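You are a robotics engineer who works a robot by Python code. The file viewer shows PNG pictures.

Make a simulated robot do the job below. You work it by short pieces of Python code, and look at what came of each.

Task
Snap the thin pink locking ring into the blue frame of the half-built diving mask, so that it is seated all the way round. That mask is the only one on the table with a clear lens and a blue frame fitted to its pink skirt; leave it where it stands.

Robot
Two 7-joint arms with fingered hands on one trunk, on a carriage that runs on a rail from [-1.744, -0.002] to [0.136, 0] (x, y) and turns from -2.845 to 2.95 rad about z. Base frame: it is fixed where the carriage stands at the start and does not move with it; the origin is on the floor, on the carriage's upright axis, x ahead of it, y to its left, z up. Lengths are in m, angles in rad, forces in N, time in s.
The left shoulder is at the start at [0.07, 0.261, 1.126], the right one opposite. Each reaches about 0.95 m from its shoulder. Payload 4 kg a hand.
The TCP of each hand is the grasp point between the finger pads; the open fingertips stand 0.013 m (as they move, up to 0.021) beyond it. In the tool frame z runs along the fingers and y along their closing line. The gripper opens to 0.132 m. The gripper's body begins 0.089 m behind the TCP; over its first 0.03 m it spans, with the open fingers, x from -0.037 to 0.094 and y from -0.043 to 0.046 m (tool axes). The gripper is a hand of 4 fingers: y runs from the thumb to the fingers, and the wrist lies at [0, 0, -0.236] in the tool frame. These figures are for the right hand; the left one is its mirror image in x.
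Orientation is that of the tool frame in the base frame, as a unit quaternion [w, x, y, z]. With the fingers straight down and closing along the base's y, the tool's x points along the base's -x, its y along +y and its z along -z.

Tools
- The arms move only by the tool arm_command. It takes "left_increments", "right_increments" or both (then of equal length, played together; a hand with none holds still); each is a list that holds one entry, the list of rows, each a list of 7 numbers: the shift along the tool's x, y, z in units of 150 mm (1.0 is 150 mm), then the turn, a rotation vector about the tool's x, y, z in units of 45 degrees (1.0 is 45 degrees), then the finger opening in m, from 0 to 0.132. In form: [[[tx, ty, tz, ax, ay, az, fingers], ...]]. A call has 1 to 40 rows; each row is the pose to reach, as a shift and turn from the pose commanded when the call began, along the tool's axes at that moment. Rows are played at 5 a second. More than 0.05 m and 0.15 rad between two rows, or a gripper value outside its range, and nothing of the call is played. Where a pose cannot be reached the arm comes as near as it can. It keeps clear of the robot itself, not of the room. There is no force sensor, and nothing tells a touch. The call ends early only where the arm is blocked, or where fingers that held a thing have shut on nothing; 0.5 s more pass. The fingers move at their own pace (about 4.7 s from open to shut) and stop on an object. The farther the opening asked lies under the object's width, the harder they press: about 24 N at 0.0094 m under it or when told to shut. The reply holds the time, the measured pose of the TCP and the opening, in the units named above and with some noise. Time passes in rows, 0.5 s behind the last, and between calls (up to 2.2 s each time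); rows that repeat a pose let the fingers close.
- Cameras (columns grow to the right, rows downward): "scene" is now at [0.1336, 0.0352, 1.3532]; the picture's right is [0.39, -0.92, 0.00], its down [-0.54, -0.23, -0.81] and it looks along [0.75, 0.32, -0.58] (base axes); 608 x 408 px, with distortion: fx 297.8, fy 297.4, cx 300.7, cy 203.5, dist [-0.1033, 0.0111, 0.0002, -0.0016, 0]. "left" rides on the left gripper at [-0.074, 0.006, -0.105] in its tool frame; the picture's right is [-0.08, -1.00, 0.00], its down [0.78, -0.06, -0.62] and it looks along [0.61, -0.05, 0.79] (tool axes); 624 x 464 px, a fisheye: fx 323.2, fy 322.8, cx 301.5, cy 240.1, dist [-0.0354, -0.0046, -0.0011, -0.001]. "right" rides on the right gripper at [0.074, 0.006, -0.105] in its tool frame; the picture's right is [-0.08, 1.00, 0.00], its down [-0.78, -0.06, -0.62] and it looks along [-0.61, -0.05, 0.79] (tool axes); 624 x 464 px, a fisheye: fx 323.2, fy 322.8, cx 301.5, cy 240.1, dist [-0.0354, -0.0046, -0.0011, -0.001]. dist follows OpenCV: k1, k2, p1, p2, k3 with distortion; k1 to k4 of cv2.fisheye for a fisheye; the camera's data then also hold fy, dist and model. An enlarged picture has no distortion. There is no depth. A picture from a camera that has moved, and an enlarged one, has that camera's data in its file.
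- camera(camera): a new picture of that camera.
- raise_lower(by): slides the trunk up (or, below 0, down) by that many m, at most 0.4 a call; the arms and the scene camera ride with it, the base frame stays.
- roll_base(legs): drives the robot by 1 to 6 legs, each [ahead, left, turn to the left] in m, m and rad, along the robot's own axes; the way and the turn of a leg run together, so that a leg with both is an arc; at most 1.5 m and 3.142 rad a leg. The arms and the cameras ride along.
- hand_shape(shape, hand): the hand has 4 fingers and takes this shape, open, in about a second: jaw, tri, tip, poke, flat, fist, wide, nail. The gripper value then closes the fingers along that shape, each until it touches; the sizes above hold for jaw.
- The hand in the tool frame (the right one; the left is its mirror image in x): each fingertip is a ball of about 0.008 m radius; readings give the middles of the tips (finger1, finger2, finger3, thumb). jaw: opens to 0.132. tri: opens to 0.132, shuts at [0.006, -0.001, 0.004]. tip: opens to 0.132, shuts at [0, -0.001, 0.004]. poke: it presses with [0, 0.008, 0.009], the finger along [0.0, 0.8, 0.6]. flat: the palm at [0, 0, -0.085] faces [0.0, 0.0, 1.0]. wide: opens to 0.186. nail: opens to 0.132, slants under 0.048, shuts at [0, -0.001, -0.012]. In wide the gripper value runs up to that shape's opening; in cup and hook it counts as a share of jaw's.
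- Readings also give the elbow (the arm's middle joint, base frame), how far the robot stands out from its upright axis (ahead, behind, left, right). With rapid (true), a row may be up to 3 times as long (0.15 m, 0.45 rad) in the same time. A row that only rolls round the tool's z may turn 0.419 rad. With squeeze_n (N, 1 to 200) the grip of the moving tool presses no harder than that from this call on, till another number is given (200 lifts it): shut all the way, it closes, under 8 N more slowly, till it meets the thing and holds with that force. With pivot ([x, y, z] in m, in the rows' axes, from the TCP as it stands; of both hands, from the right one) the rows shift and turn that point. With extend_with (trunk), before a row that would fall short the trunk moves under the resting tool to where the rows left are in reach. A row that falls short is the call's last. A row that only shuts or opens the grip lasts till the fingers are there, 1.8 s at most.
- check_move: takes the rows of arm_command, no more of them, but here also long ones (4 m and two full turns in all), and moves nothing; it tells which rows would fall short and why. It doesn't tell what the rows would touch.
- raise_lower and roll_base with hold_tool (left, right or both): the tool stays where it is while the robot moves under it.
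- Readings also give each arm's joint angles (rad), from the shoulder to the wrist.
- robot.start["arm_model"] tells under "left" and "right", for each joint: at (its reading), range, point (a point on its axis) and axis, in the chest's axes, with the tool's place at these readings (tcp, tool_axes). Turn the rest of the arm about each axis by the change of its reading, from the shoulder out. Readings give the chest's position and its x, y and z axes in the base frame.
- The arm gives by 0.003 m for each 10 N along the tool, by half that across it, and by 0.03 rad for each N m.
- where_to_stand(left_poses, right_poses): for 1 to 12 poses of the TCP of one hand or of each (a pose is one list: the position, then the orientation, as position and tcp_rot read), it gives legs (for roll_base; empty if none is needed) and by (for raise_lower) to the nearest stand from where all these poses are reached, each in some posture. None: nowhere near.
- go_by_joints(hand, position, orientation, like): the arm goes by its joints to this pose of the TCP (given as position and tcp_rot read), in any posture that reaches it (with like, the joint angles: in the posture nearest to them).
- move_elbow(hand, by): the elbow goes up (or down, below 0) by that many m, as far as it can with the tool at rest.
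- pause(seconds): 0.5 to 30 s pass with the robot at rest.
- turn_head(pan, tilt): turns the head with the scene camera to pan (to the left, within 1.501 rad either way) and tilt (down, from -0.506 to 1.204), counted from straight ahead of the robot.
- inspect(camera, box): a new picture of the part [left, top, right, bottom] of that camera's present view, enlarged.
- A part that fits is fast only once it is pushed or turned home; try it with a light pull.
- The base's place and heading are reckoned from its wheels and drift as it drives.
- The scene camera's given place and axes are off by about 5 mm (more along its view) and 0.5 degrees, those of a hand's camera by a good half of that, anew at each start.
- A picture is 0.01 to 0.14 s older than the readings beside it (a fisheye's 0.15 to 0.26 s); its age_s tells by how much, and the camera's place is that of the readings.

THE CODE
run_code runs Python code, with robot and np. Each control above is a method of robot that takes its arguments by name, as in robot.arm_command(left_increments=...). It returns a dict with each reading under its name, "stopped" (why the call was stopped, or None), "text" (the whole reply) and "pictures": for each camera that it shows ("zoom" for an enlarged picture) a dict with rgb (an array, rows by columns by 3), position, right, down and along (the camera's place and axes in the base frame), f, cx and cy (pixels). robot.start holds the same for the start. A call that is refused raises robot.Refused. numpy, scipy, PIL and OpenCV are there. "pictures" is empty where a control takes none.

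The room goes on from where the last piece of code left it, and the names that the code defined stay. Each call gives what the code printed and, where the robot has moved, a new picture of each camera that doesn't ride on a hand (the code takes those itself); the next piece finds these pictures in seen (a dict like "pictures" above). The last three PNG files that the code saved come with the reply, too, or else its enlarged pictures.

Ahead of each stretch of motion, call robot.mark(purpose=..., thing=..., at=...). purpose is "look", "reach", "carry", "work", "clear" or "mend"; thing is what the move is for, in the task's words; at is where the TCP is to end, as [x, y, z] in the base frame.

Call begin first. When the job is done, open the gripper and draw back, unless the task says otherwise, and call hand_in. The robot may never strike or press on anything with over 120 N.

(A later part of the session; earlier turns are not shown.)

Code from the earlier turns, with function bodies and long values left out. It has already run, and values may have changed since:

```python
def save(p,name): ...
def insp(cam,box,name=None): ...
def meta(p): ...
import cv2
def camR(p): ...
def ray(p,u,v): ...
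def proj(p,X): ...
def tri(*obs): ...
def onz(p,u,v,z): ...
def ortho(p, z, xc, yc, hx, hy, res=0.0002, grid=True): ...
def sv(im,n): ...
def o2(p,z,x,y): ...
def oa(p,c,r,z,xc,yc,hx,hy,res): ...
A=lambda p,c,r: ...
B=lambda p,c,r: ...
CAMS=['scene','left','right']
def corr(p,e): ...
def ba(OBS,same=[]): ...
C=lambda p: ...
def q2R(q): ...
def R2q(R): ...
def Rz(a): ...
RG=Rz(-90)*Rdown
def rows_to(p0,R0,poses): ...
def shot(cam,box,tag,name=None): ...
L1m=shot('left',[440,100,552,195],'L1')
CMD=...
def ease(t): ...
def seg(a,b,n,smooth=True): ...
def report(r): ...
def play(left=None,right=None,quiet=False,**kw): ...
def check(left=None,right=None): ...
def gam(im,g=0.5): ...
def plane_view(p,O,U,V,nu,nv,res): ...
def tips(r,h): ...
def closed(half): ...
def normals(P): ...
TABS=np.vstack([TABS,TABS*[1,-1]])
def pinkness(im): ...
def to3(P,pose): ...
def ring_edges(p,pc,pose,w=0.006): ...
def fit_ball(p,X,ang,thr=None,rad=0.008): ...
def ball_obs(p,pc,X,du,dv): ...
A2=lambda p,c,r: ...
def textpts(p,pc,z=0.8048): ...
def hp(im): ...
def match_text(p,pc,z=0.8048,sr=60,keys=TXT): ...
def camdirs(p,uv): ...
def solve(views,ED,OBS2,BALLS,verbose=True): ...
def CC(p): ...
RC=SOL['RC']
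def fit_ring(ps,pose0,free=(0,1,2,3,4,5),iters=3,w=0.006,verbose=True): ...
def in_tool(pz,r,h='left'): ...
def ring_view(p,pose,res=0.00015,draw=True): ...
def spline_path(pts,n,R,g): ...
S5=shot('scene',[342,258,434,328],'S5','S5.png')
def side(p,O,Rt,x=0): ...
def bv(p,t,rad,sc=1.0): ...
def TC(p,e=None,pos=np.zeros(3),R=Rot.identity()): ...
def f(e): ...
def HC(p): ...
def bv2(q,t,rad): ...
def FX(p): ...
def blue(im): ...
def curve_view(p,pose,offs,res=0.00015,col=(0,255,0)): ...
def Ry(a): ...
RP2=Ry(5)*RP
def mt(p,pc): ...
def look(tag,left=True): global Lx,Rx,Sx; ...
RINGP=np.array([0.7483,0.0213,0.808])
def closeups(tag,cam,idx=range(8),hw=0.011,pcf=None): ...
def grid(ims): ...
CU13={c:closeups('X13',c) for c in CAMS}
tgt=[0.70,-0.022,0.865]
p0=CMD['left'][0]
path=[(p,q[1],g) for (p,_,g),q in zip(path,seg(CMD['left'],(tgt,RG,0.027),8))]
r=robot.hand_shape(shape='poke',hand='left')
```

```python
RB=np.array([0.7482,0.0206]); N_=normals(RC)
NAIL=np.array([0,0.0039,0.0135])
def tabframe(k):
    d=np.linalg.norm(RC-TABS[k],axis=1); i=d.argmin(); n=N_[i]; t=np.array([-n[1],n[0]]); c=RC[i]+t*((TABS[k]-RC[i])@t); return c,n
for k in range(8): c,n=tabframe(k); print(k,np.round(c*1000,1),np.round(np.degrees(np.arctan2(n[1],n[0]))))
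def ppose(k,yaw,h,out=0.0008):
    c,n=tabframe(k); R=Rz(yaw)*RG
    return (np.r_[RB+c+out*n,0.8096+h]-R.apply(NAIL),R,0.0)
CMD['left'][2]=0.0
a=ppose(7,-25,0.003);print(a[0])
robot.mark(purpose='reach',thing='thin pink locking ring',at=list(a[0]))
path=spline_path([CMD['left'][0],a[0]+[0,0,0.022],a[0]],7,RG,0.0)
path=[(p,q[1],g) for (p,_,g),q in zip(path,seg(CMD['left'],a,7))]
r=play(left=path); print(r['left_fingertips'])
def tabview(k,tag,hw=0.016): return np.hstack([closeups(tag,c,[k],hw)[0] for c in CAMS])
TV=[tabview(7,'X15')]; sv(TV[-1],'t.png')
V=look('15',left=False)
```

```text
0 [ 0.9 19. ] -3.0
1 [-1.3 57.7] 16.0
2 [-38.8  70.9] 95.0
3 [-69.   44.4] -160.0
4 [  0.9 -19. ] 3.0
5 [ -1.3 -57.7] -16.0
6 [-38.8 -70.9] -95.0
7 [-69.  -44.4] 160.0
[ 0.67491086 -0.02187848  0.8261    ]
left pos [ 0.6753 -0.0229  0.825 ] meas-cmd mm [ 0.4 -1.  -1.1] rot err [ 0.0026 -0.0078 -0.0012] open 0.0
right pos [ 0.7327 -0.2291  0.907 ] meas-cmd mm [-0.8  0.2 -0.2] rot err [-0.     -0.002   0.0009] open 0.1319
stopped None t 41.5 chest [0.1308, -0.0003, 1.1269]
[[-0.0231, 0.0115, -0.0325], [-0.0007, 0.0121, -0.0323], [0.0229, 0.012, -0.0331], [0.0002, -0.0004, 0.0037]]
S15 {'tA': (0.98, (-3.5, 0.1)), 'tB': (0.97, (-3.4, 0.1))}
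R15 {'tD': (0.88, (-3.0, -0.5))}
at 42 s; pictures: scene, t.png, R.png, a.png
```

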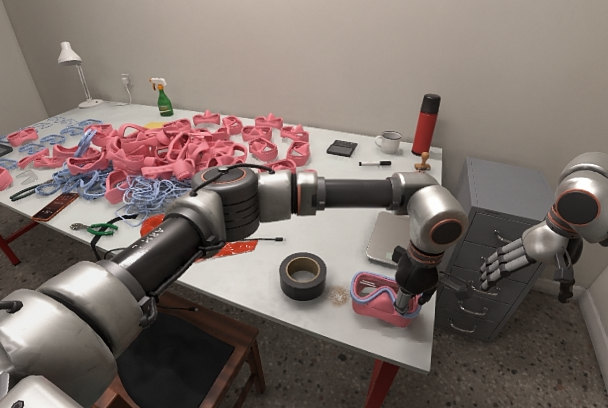

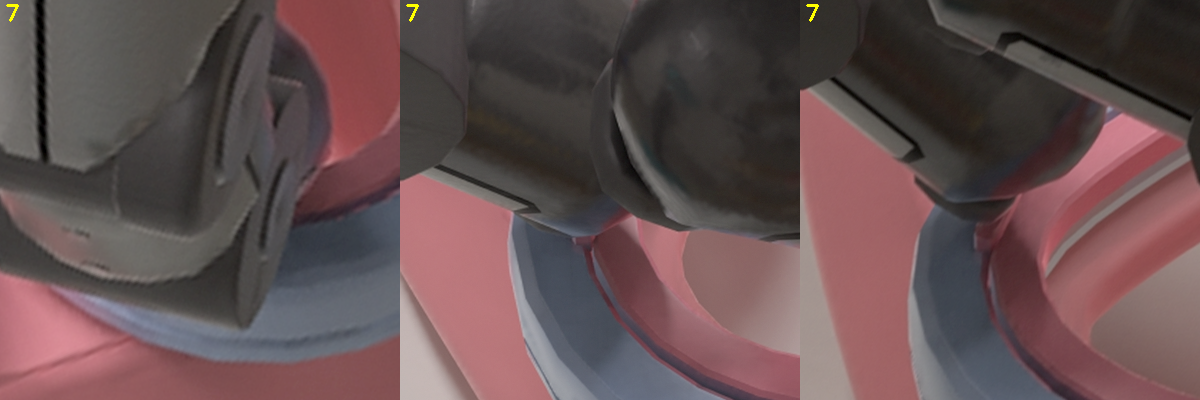

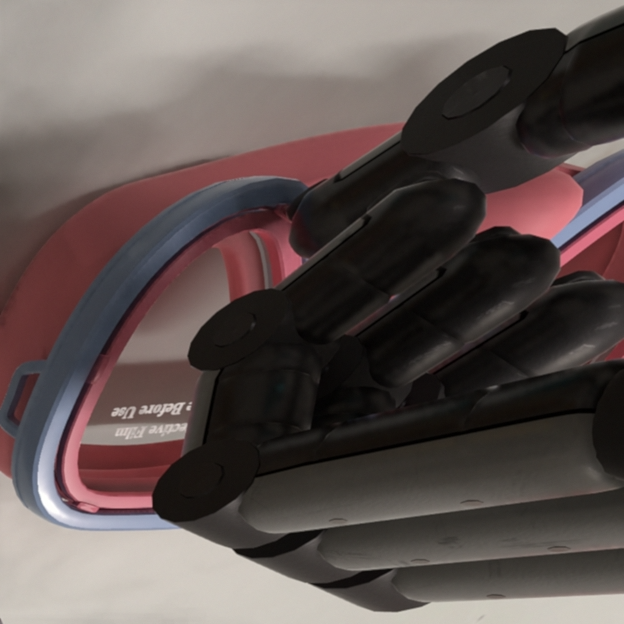

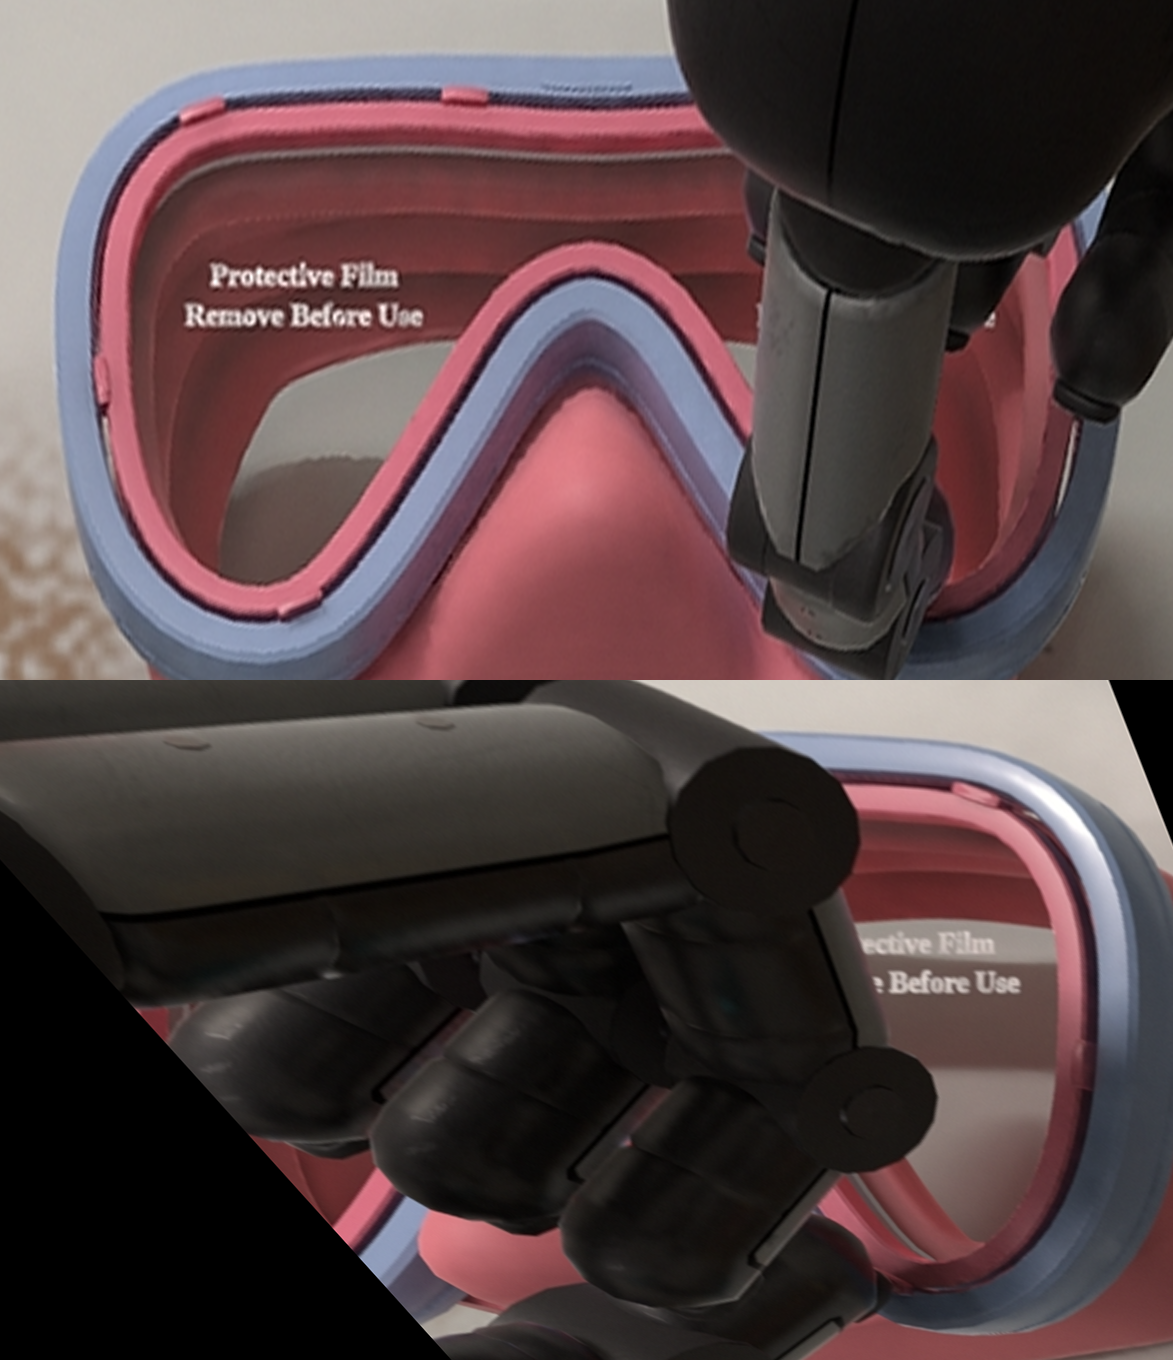

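```python
b=ppose(7,-25,-0.005,-0.0007)
robot.mark(purpose='work',thing='thin pink locking ring',at=list(b[0]))
r=play(left=[ppose(7,-25,h,-0.0007) for h in (0.0015,-0.001,-0.003,-0.005)]); print(r['left_fingertips'])
TV.append(tabview(7,'X16')); sv(np.vstack(TV[-2:]),'t.png')
V=look('16',left=False)
```

```text
left pos [ 0.6757 -0.024   0.8174] meas-cmd mm [-0.6 -1.6 -0.7] rot err [ 0.0026 -0.0078  0.0016] open 0.0
right pos [ 0.7326 -0.2292  0.9071] meas-cmd mm [-0.9  0.1 -0.1] rot err [-0.     -0.002   0.0009] open 0.1319
stopped None t 42.8 chest [0.1305, -0.0004, 1.1269]
[[-0.0231, 0.0115, -0.0325], [-0.0007, 0.0121, -0.0323], [0.0229, 0.012, -0.0331], [-0.0002, 0.0005, 0.0034]]
S16 {}
R16 {}
at 43 s; pictures: scene, t.png, R.png, a.png
```

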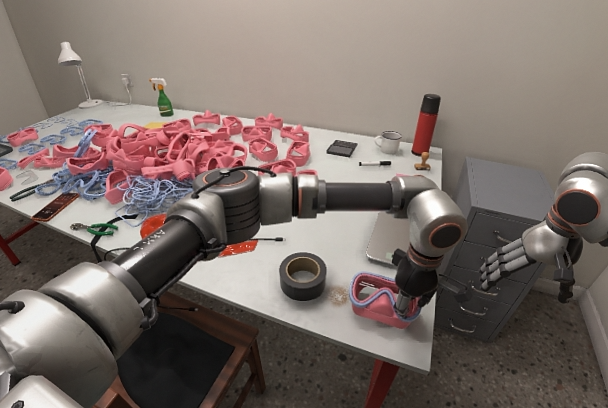

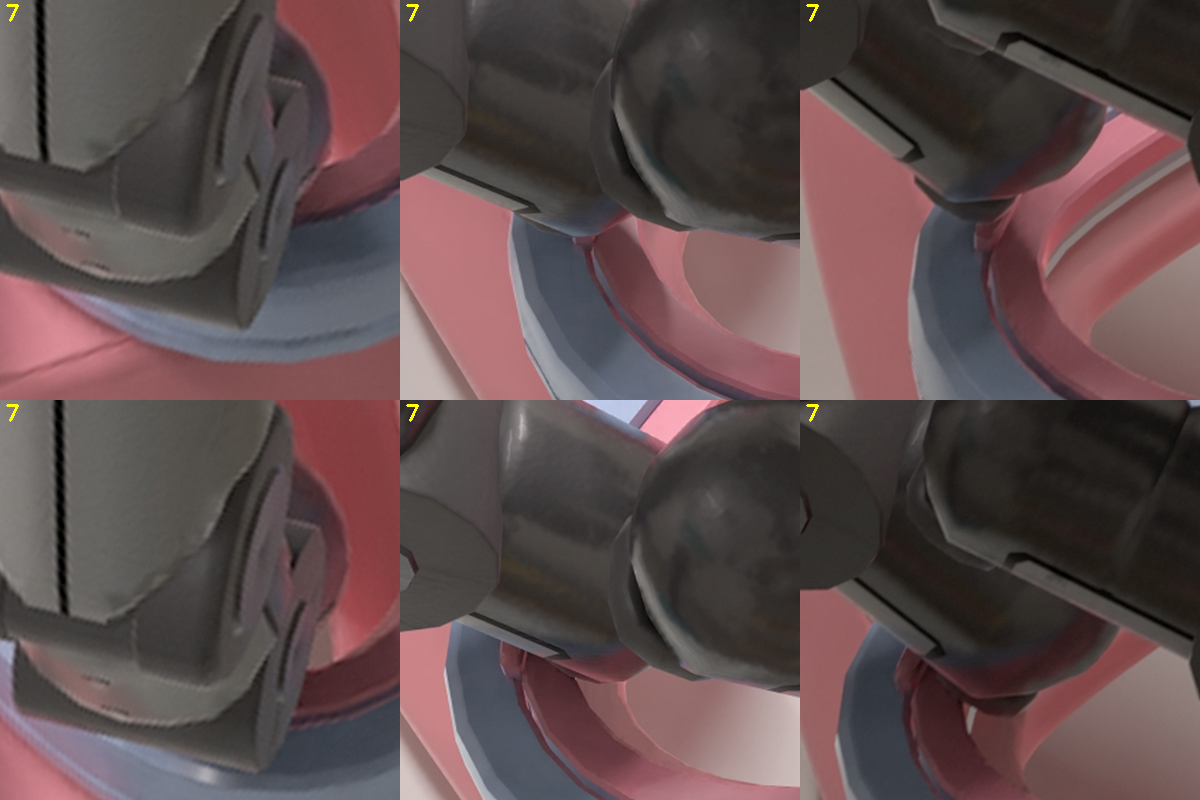

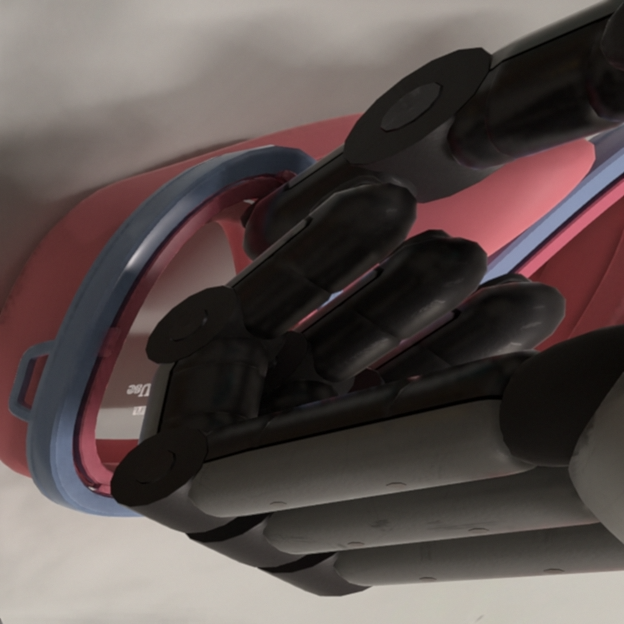

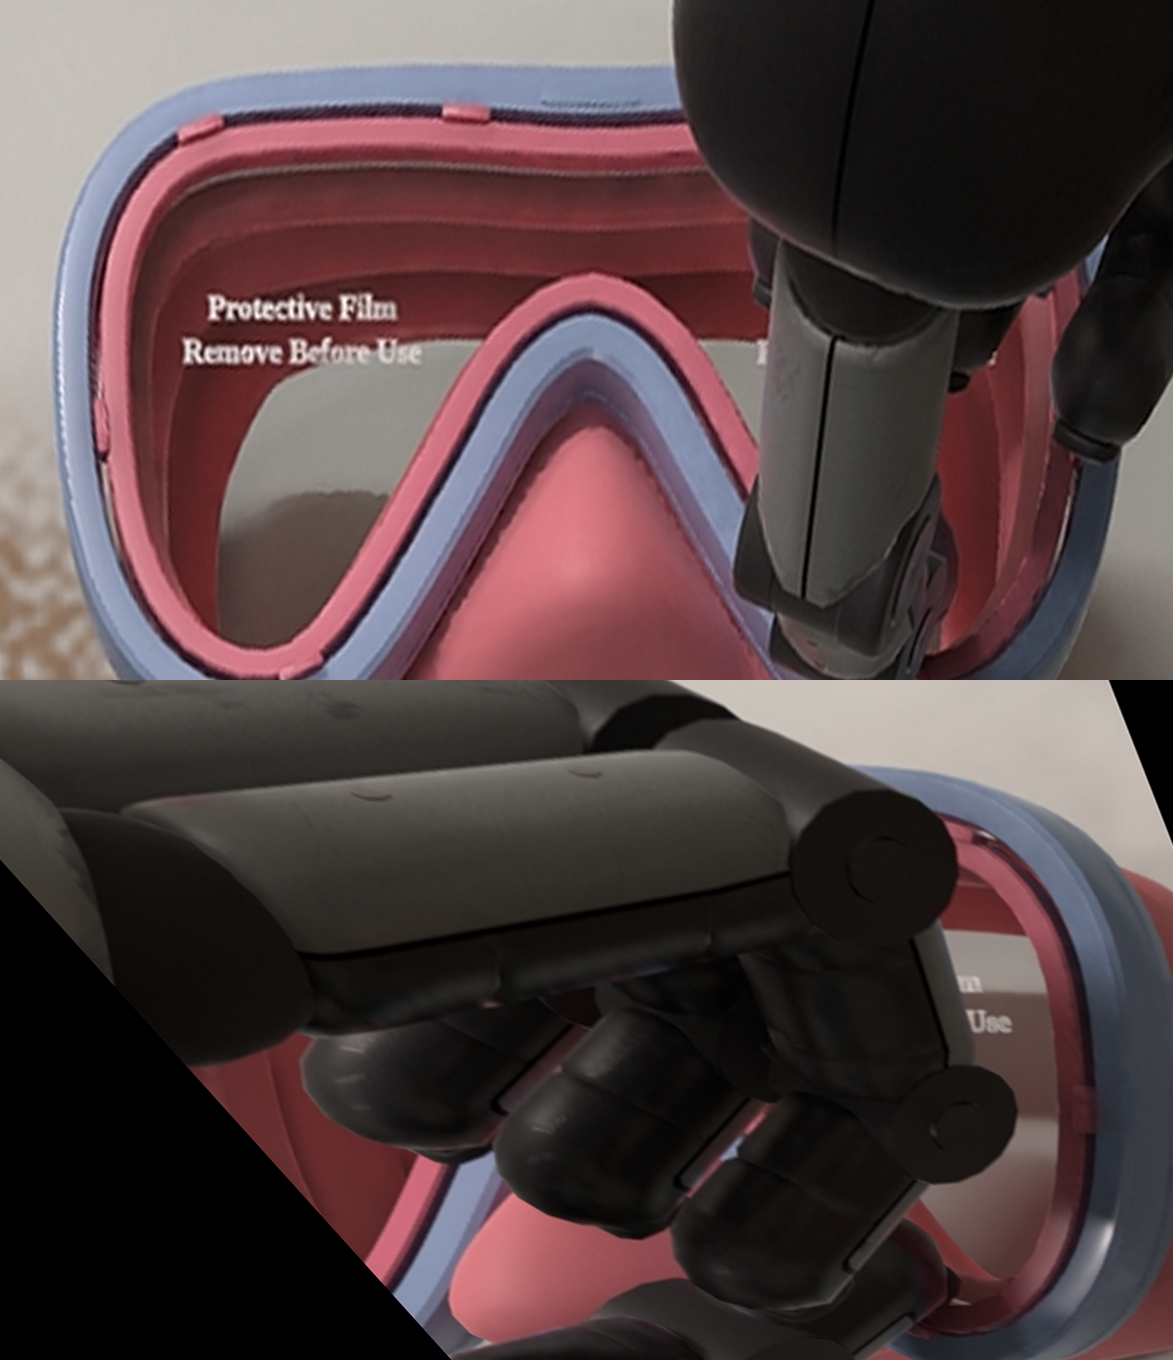

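```python
V16=V
S16w=shot('scene',[342,262,434,336],'S16','S16w.png'); R16w=shot('right',[485,50,600,175],'R16')
robot.mark(purpose='mend',thing='half-built diving mask',at=list(ppose(7,-25,0.012,-0.0007)[0]))
r=play(left=[ppose(7,-25,h,-0.0007) for h in (-0.004,-0.003,-0.002,-0.001,0.0,0.002,0.006,0.012)]); print(r['left_fingertips'])
TV.append(tabview(7,'X17')); sv(np.vstack(TV[-2:]),'t.png')
V=look('17',left=False)
```

```text
left pos [ 0.6779 -0.0234  0.8337] meas-cmd mm [ 1.6 -1.  -1.4] rot err [ 0.0026 -0.0078  0.0016] open 0.0
right pos [ 0.7327 -0.2292  0.9071] meas-cmd mm [-0.8  0.1 -0.1] rot err [-0.     -0.002   0.0009] open 0.1319
stopped None t 44.8 chest [0.1307, -0.0004, 1.1269]
[[-0.0231, 0.0115, -0.0325], [-0.0007, 0.0121, -0.0323], [0.0229, 0.012, -0.0331], [0.0001, 0.0002, 0.0029]]
S17 {'tA': (0.97, (-3.4, 0.2)), 'tB': (0.97, (-3.4, 0.1))}
R17 {'tC': (0.64, (-3.0, -0.7)), 'tD': (0.88, (-3.0, -0.7))}
at 45 s; pictures: scene, t.png, R.png, a.png
```

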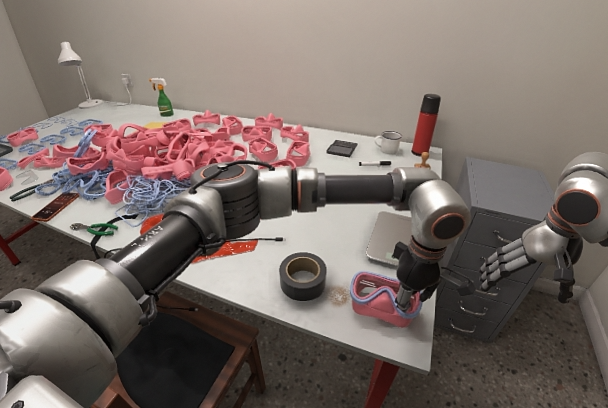

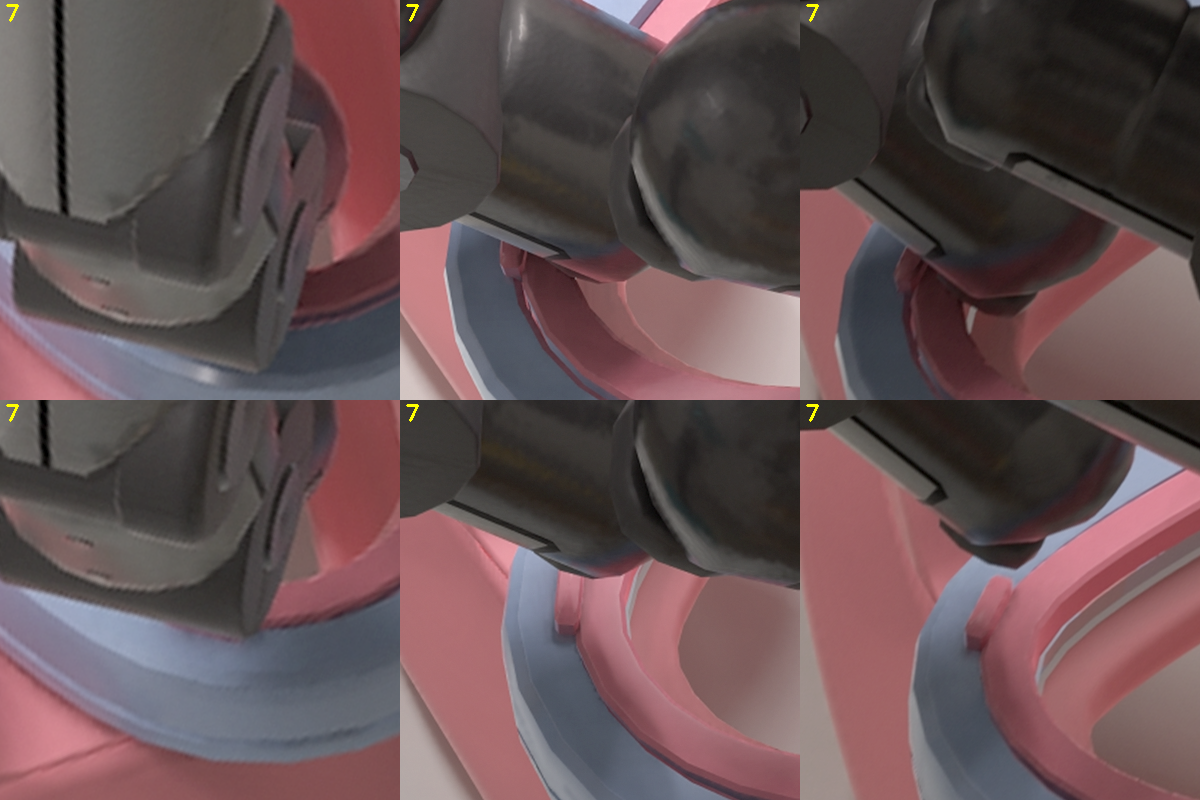

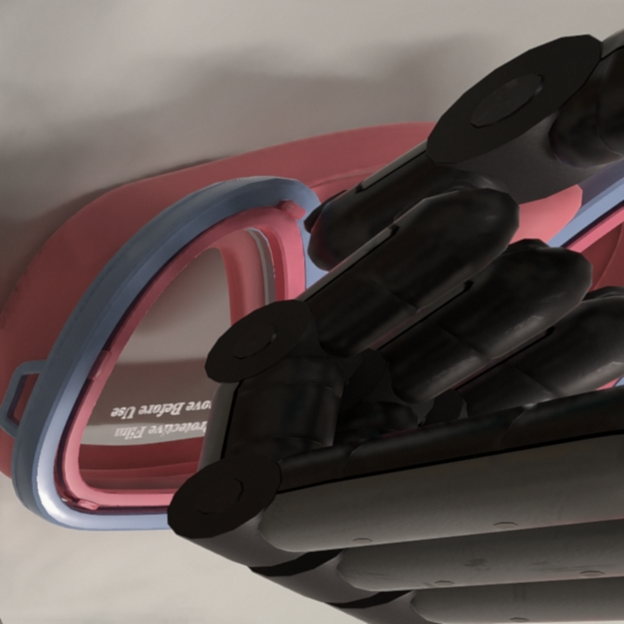

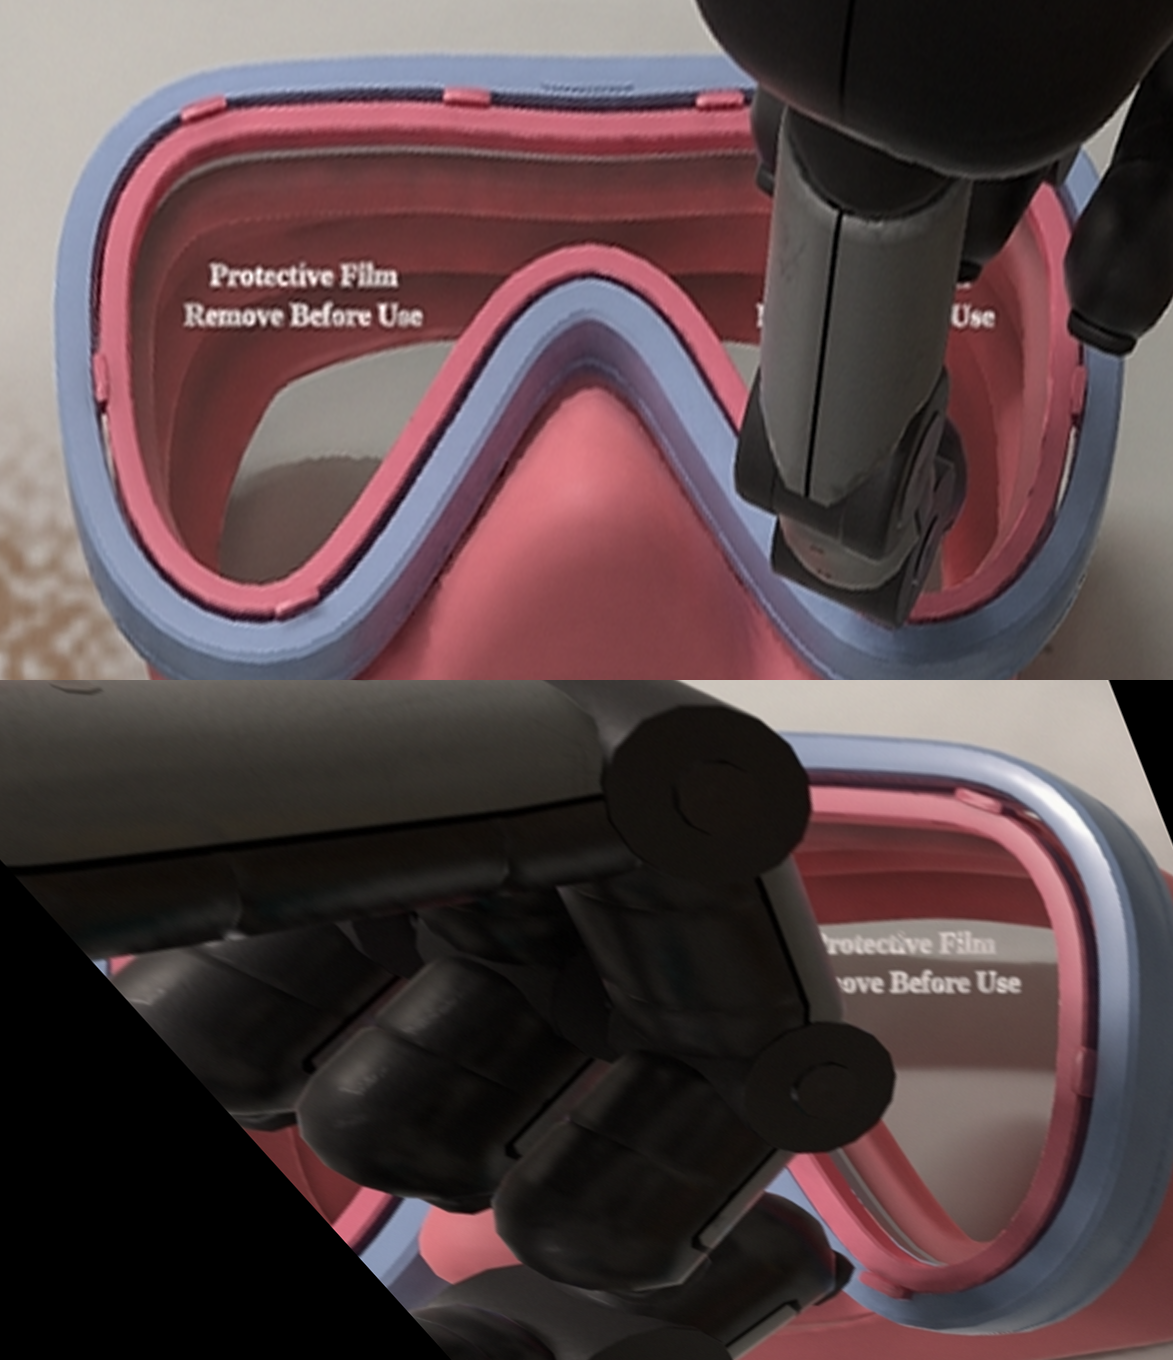

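```python
S17w=shot('scene',[342,262,434,336],'S17'); R17w=shot('right',[485,50,600,175],'R17')
sv(np.hstack([gam(p['rgb'],0.7) for p in (S5,S16w,S17w)]) if S5['rgb'].shape==S16w['rgb'].shape else np.hstack([gam(p['rgb'][:410],0.7) for p in (S5,S16w,S17w)]),'a.png')
def facing(p,X,hw,n=700):
    o=p['position'];d=(X-o)/np.linalg.norm(X-o);e1=np.cross(d,[0,0,1]);e1/=np.linalg.norm(e1);e2=np.cross(d,e1)
    return gam(plane_view(p,X-hw*e1-hw*e2,e1,e2,n,n,2*hw/n),0.75).copy()
Rf=shot('right',[485,55,560,150],'R17')
X=np.array([0.715,-0.03,0.775])
sv(np.hstack([facing(FX(R16w),X,0.06),facing(FX(Rf),X,0.06)]),'b.png')
sv(np.hstack([ortho(FX(Rf),0.75,0.715,-0.02,0.06,0.05,res=0.0002),ortho(CC(L1m),0.75,0.715,0.06,0.06,0.05,res=0.0002),ortho(FX(S5),0.75,0.715,0.02,0.06,0.08,res=0.0002)]),'c.png')
```

```text
at 45 s; pictures: a.png, b.png, c.png
```

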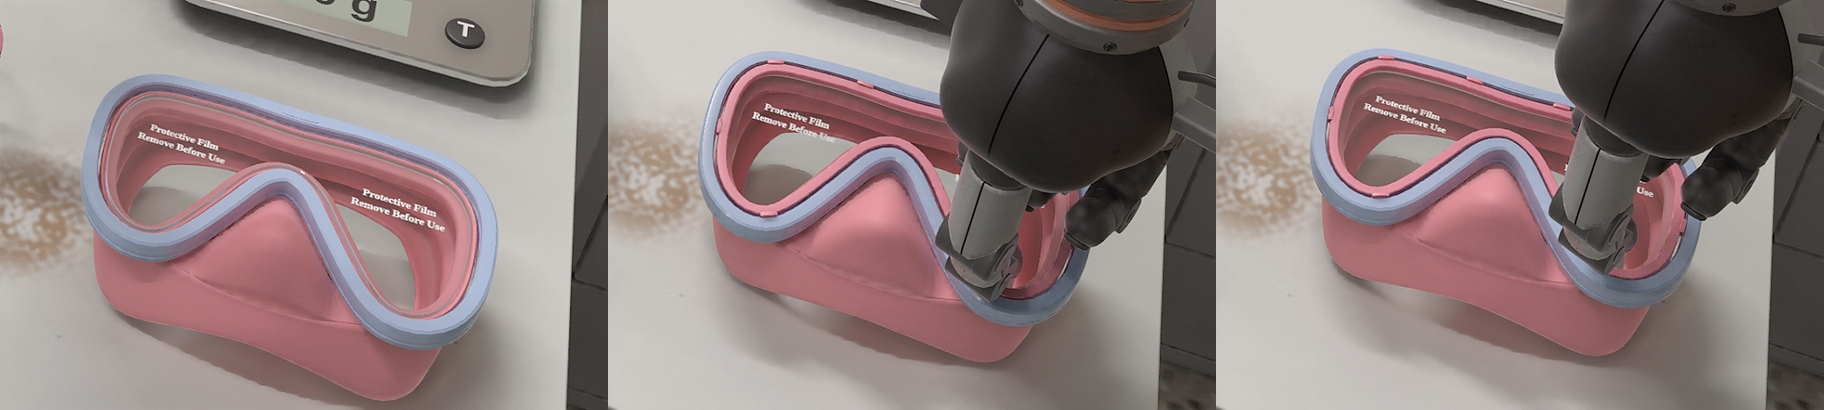

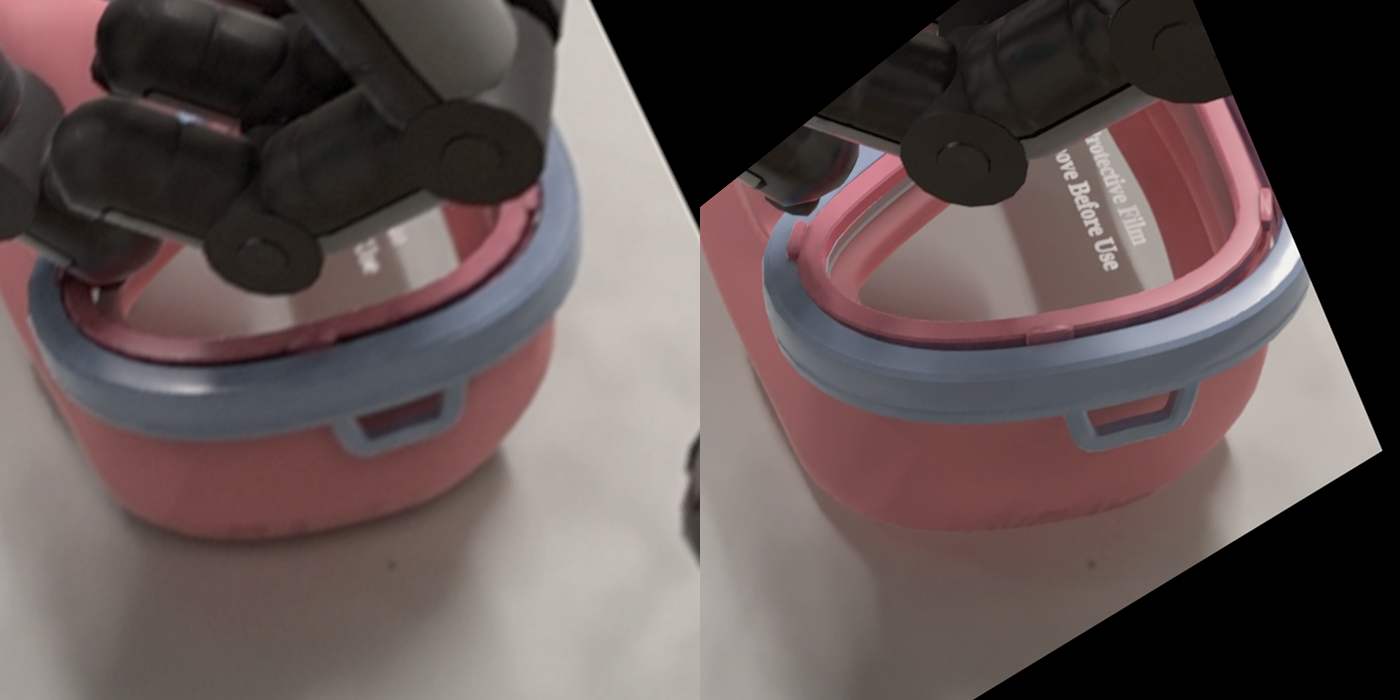

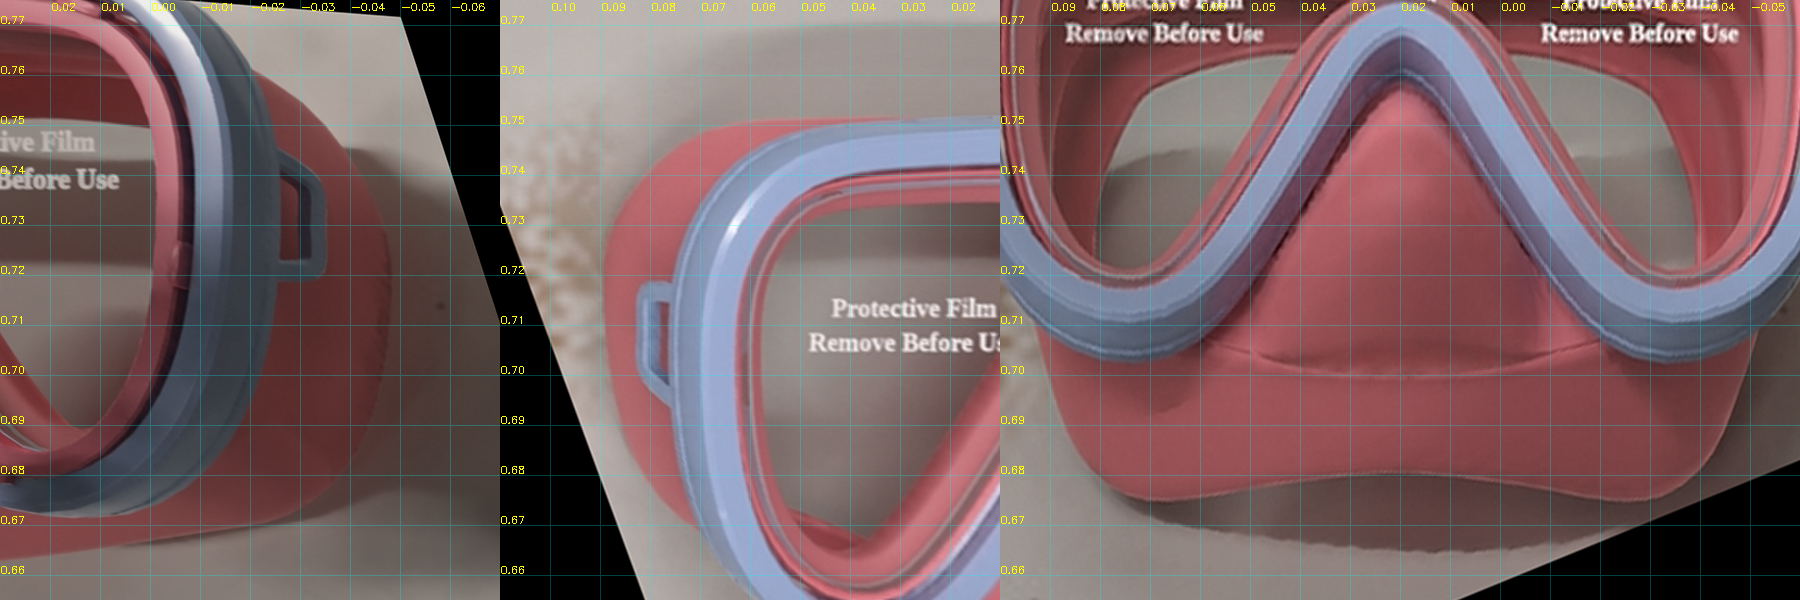

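```python
hov=np.array([0.7145,0.0206-0.047,0.8265])
robot.mark(purpose='reach',thing='thin pink locking ring',at=list(hov))
r=play(left=seg(CMD['left'],(hov+[-0.004,0,0.016],RG,0.0),5))
r=robot.hand_shape(shape='tip',hand='left'); CMD['left'][2]=0.132
r=play(left=seg(CMD['left'],(hov,RG,0.054),14)); print(r['left_fingertips'])
def ptview(X,cam,tag,hw=0.016,n=450):
    full=shot(cam,None,tag); pcf=HC if cam=='left' else FX; X=np.array(X)
    uv=proj(pcf(full),[X+[a*hw,b*hw,c*hw*0.6] for a in (-1,1) for b in (-1,1) for c in (-1,1)])
    lo=np.floor(uv.min(0));hi=np.ceil(uv.max(0));H,W=full['rgb'].shape[:2]
    box=[int(max(0,lo[0])),int(max(0,lo[1])),int(min(W,hi[0])),int(min(H,hi[1]))]
    try: return facing(pcf(shot(cam,box,tag)),X,hw,n)
    except Exception as ex: print(ex); return np.zeros((n,n,3),np.uint8)
def pair(side,tag):
    return np.hstack([ptview(RINGP+[a,side*0.047,0.002],c,tag) for a in (-0.070,0) for c in ('left','right')])
PV=[pair(-1,'X18')]; V=look('18'); sv(PV[-1],'t.png')
```

```text
left pos [ 0.7085 -0.0261  0.8426] meas-cmd mm [-2.   0.3  0.1] rot err [-0.0042  0.0014  0.0028] open 0.0
right pos [ 0.7328 -0.2291  0.907 ] meas-cmd mm [-0.7  0.2 -0.2] rot err [-0.     -0.002   0.0009] open 0.1319
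stopped None t 46.1 chest [0.1309, -0.0003, 1.1269]
left pos [ 0.7135 -0.0279  0.8268] meas-cmd mm [-1.  -1.5  0.3] rot err [-0.0042 -0.0014 -0.0028] open 0.0525
right pos [ 0.7328 -0.2292  0.907 ] meas-cmd mm [-0.7  0.1 -0.2] rot err [-0.     -0.002   0.0009] open 0.1319
stopped None t 51.5 chest [0.1308, -0.0004, 1.1269]
[[-0.0231, 0.1024, -0.0123], [-0.0001, 0.0338, 0.0043], [0.0223, 0.1017, -0.012], [-0.0005, -0.0359, 0.0025]]
S18 {'tA': (0.96, (-3.5, 0.2)), 'tB': (0.97, (-3.4, 0.2)), 'tC': (0.96, (-3.3, 0.1))}
R18 {'tA': (0.94, (-3.3, -0.9)), 'tB': (0.93, (-3.3, -0.9)), 'tC': (0.92, (-3.1, -0.7)), 'tD': (0.86, (-3.0, -0.6))}
L18 {'tA': (0.87, (-2.5, 2.3)), 'tB': (0.88, (-2.4, 2.1)), 'tC': (0.96, (-2.2, 1.8)), 'tD': (0.94, (-2.1, 1.7))}
at 52 s; pictures: scene, b.png, a.png, t.png
```

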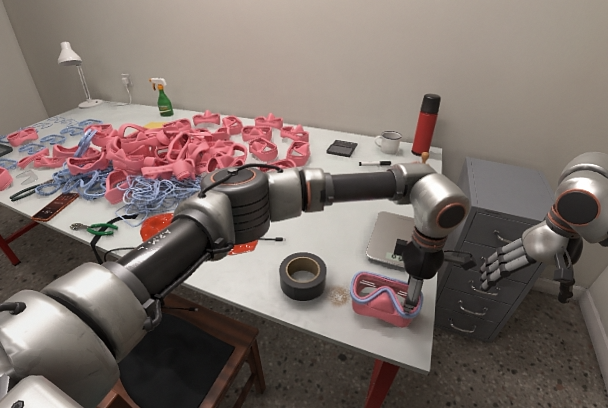

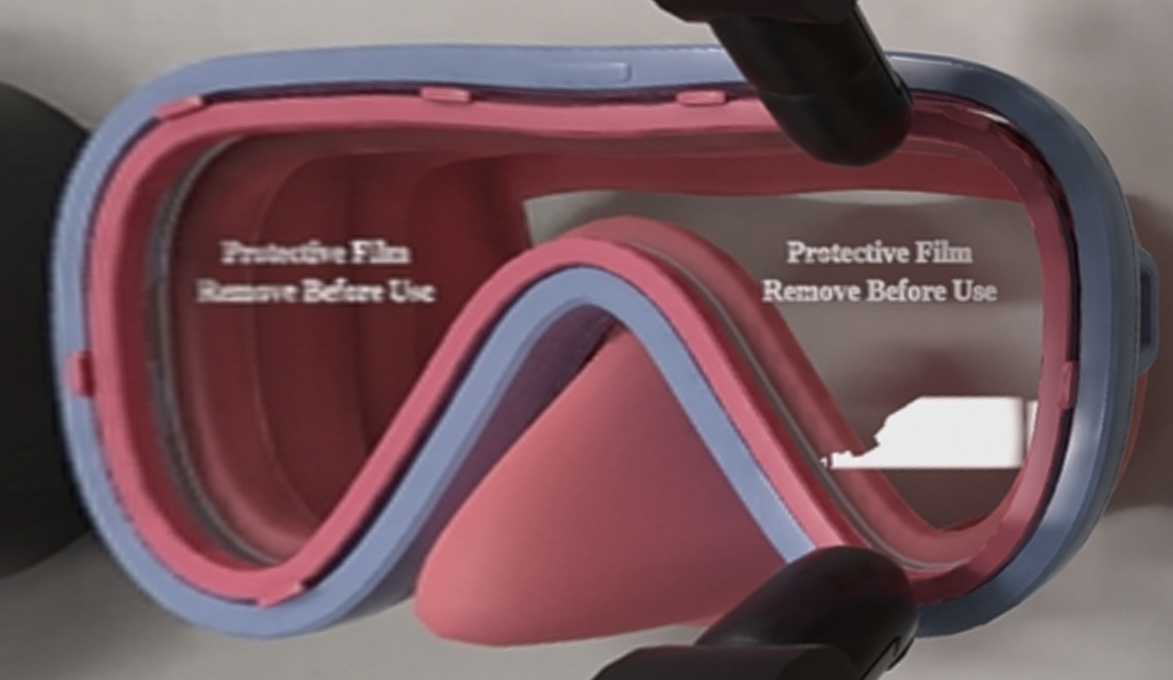

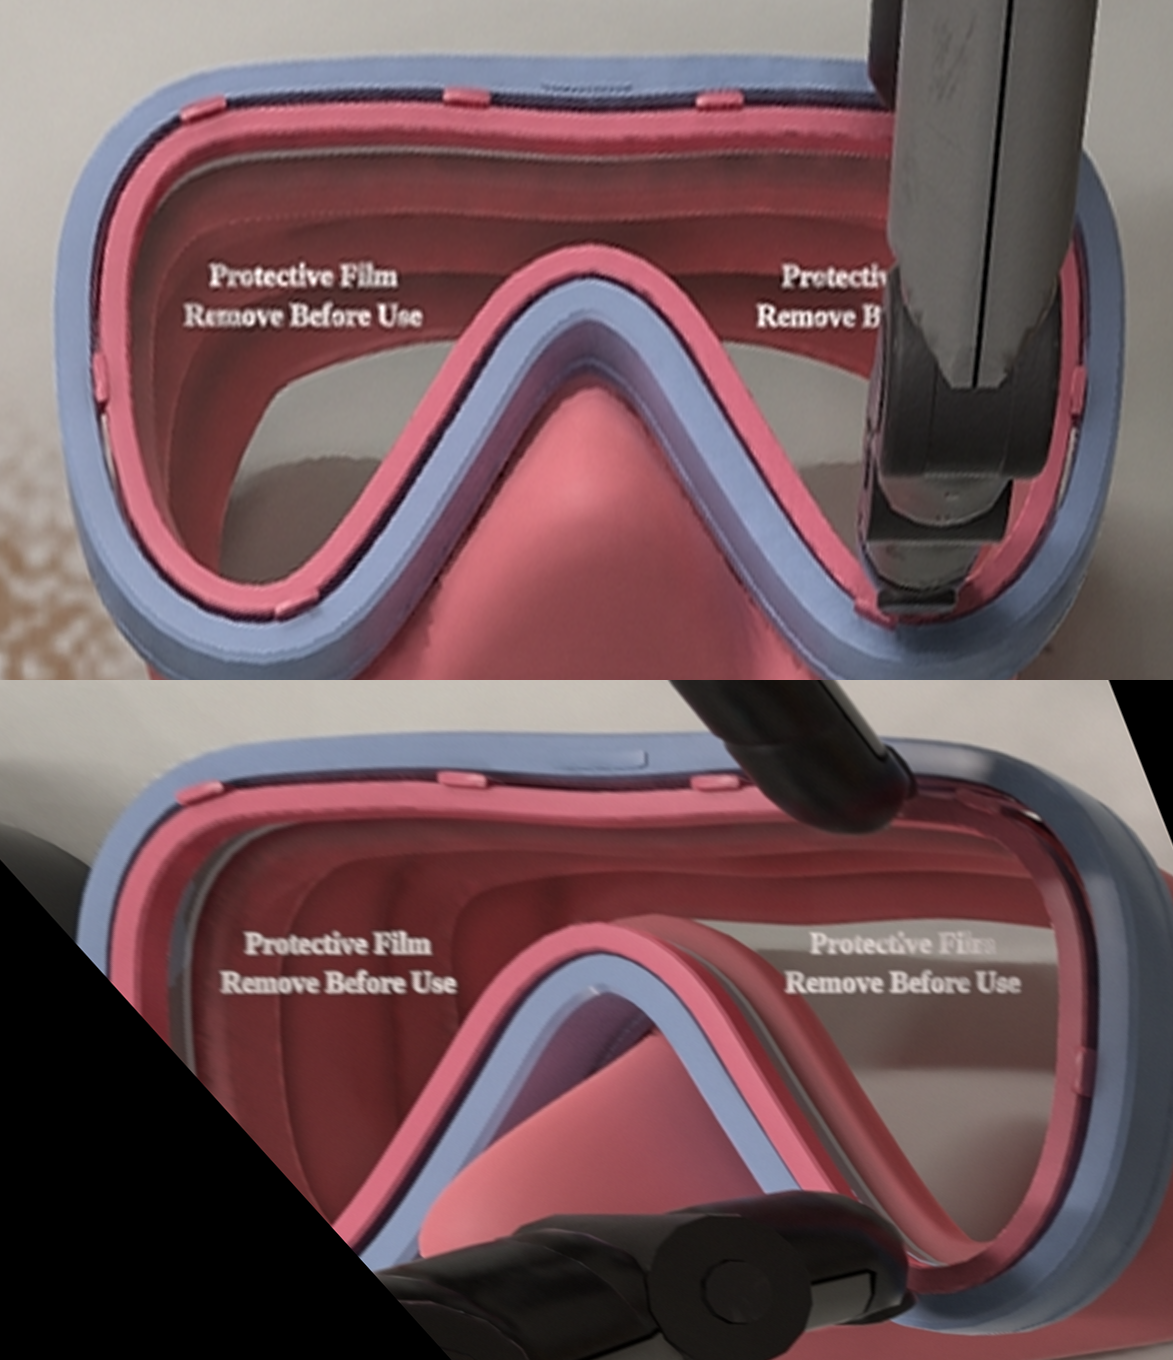

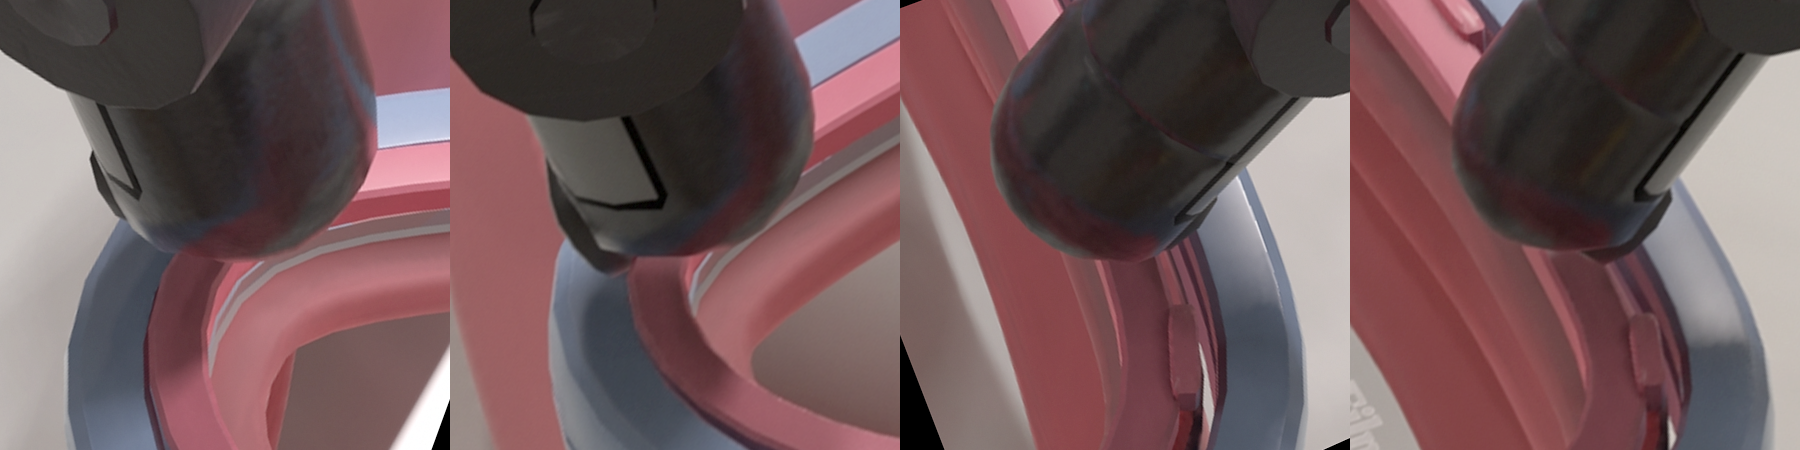

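```python
c=hov+[0.0018,0.0003,0]; ZC=0.8248
robot.mark(purpose='work',thing='thin pink locking ring',at=[c[0],c[1],ZC-0.005])
r=play(left=[([c[0],c[1],z],RG,0.0508) for z in (0.8265,ZC,ZC-0.0025,ZC-0.005)]); print(r['left_fingertips'],r['left_joint angles'])
PV.append(pair(-1,'X19')); V=look('19'); sv(np.vstack(PV[-2:]),'t.png')
```

```text
left pos [ 0.715  -0.0256  0.8222] meas-cmd mm [-1.3  0.5  2.4] rot err [ 0.     -0.0028 -0.    ] open 0.0501
right pos [ 0.7323 -0.2294  0.9071] meas-cmd mm [-1.2 -0.1 -0.1] rot err [0.     0.     0.0009] open 0.1319
stopped None t 52.8 chest [0.1303, -0.0006, 1.1269]
[[-0.0234, 0.1005, -0.0095], [0.0002, 0.0334, 0.0054], [0.0227, 0.103, -0.0122], [0.0007, -0.0352, 0.0039]] [1.422, 0.126, -1.517, 1.145, -1.723, 1.543, -2.119]
S19 {'tA': (0.97, (-2.3, 0.4)), 'tB': (0.95, (-2.3, 0.4)), 'tC': (0.97, (-2.3, 0.3))}
R19 {'tA': (0.94, (-1.7, -1.5)), 'tB': (0.93, (-1.7, -1.5)), 'tC': (0.91, (-1.5, -1.2)), 'tD': (0.88, (-1.5, -1.2))}
L19 {'tA': (0.87, (-1.1, -1.4)), 'tB': (0.91, (-1.0, -1.3)), 'tC': (0.95, (-0.8, -0.5)), 'tD': (0.91, (-0.7, -0.2))}
at 53 s; pictures: scene, b.png, a.png, t.png
```

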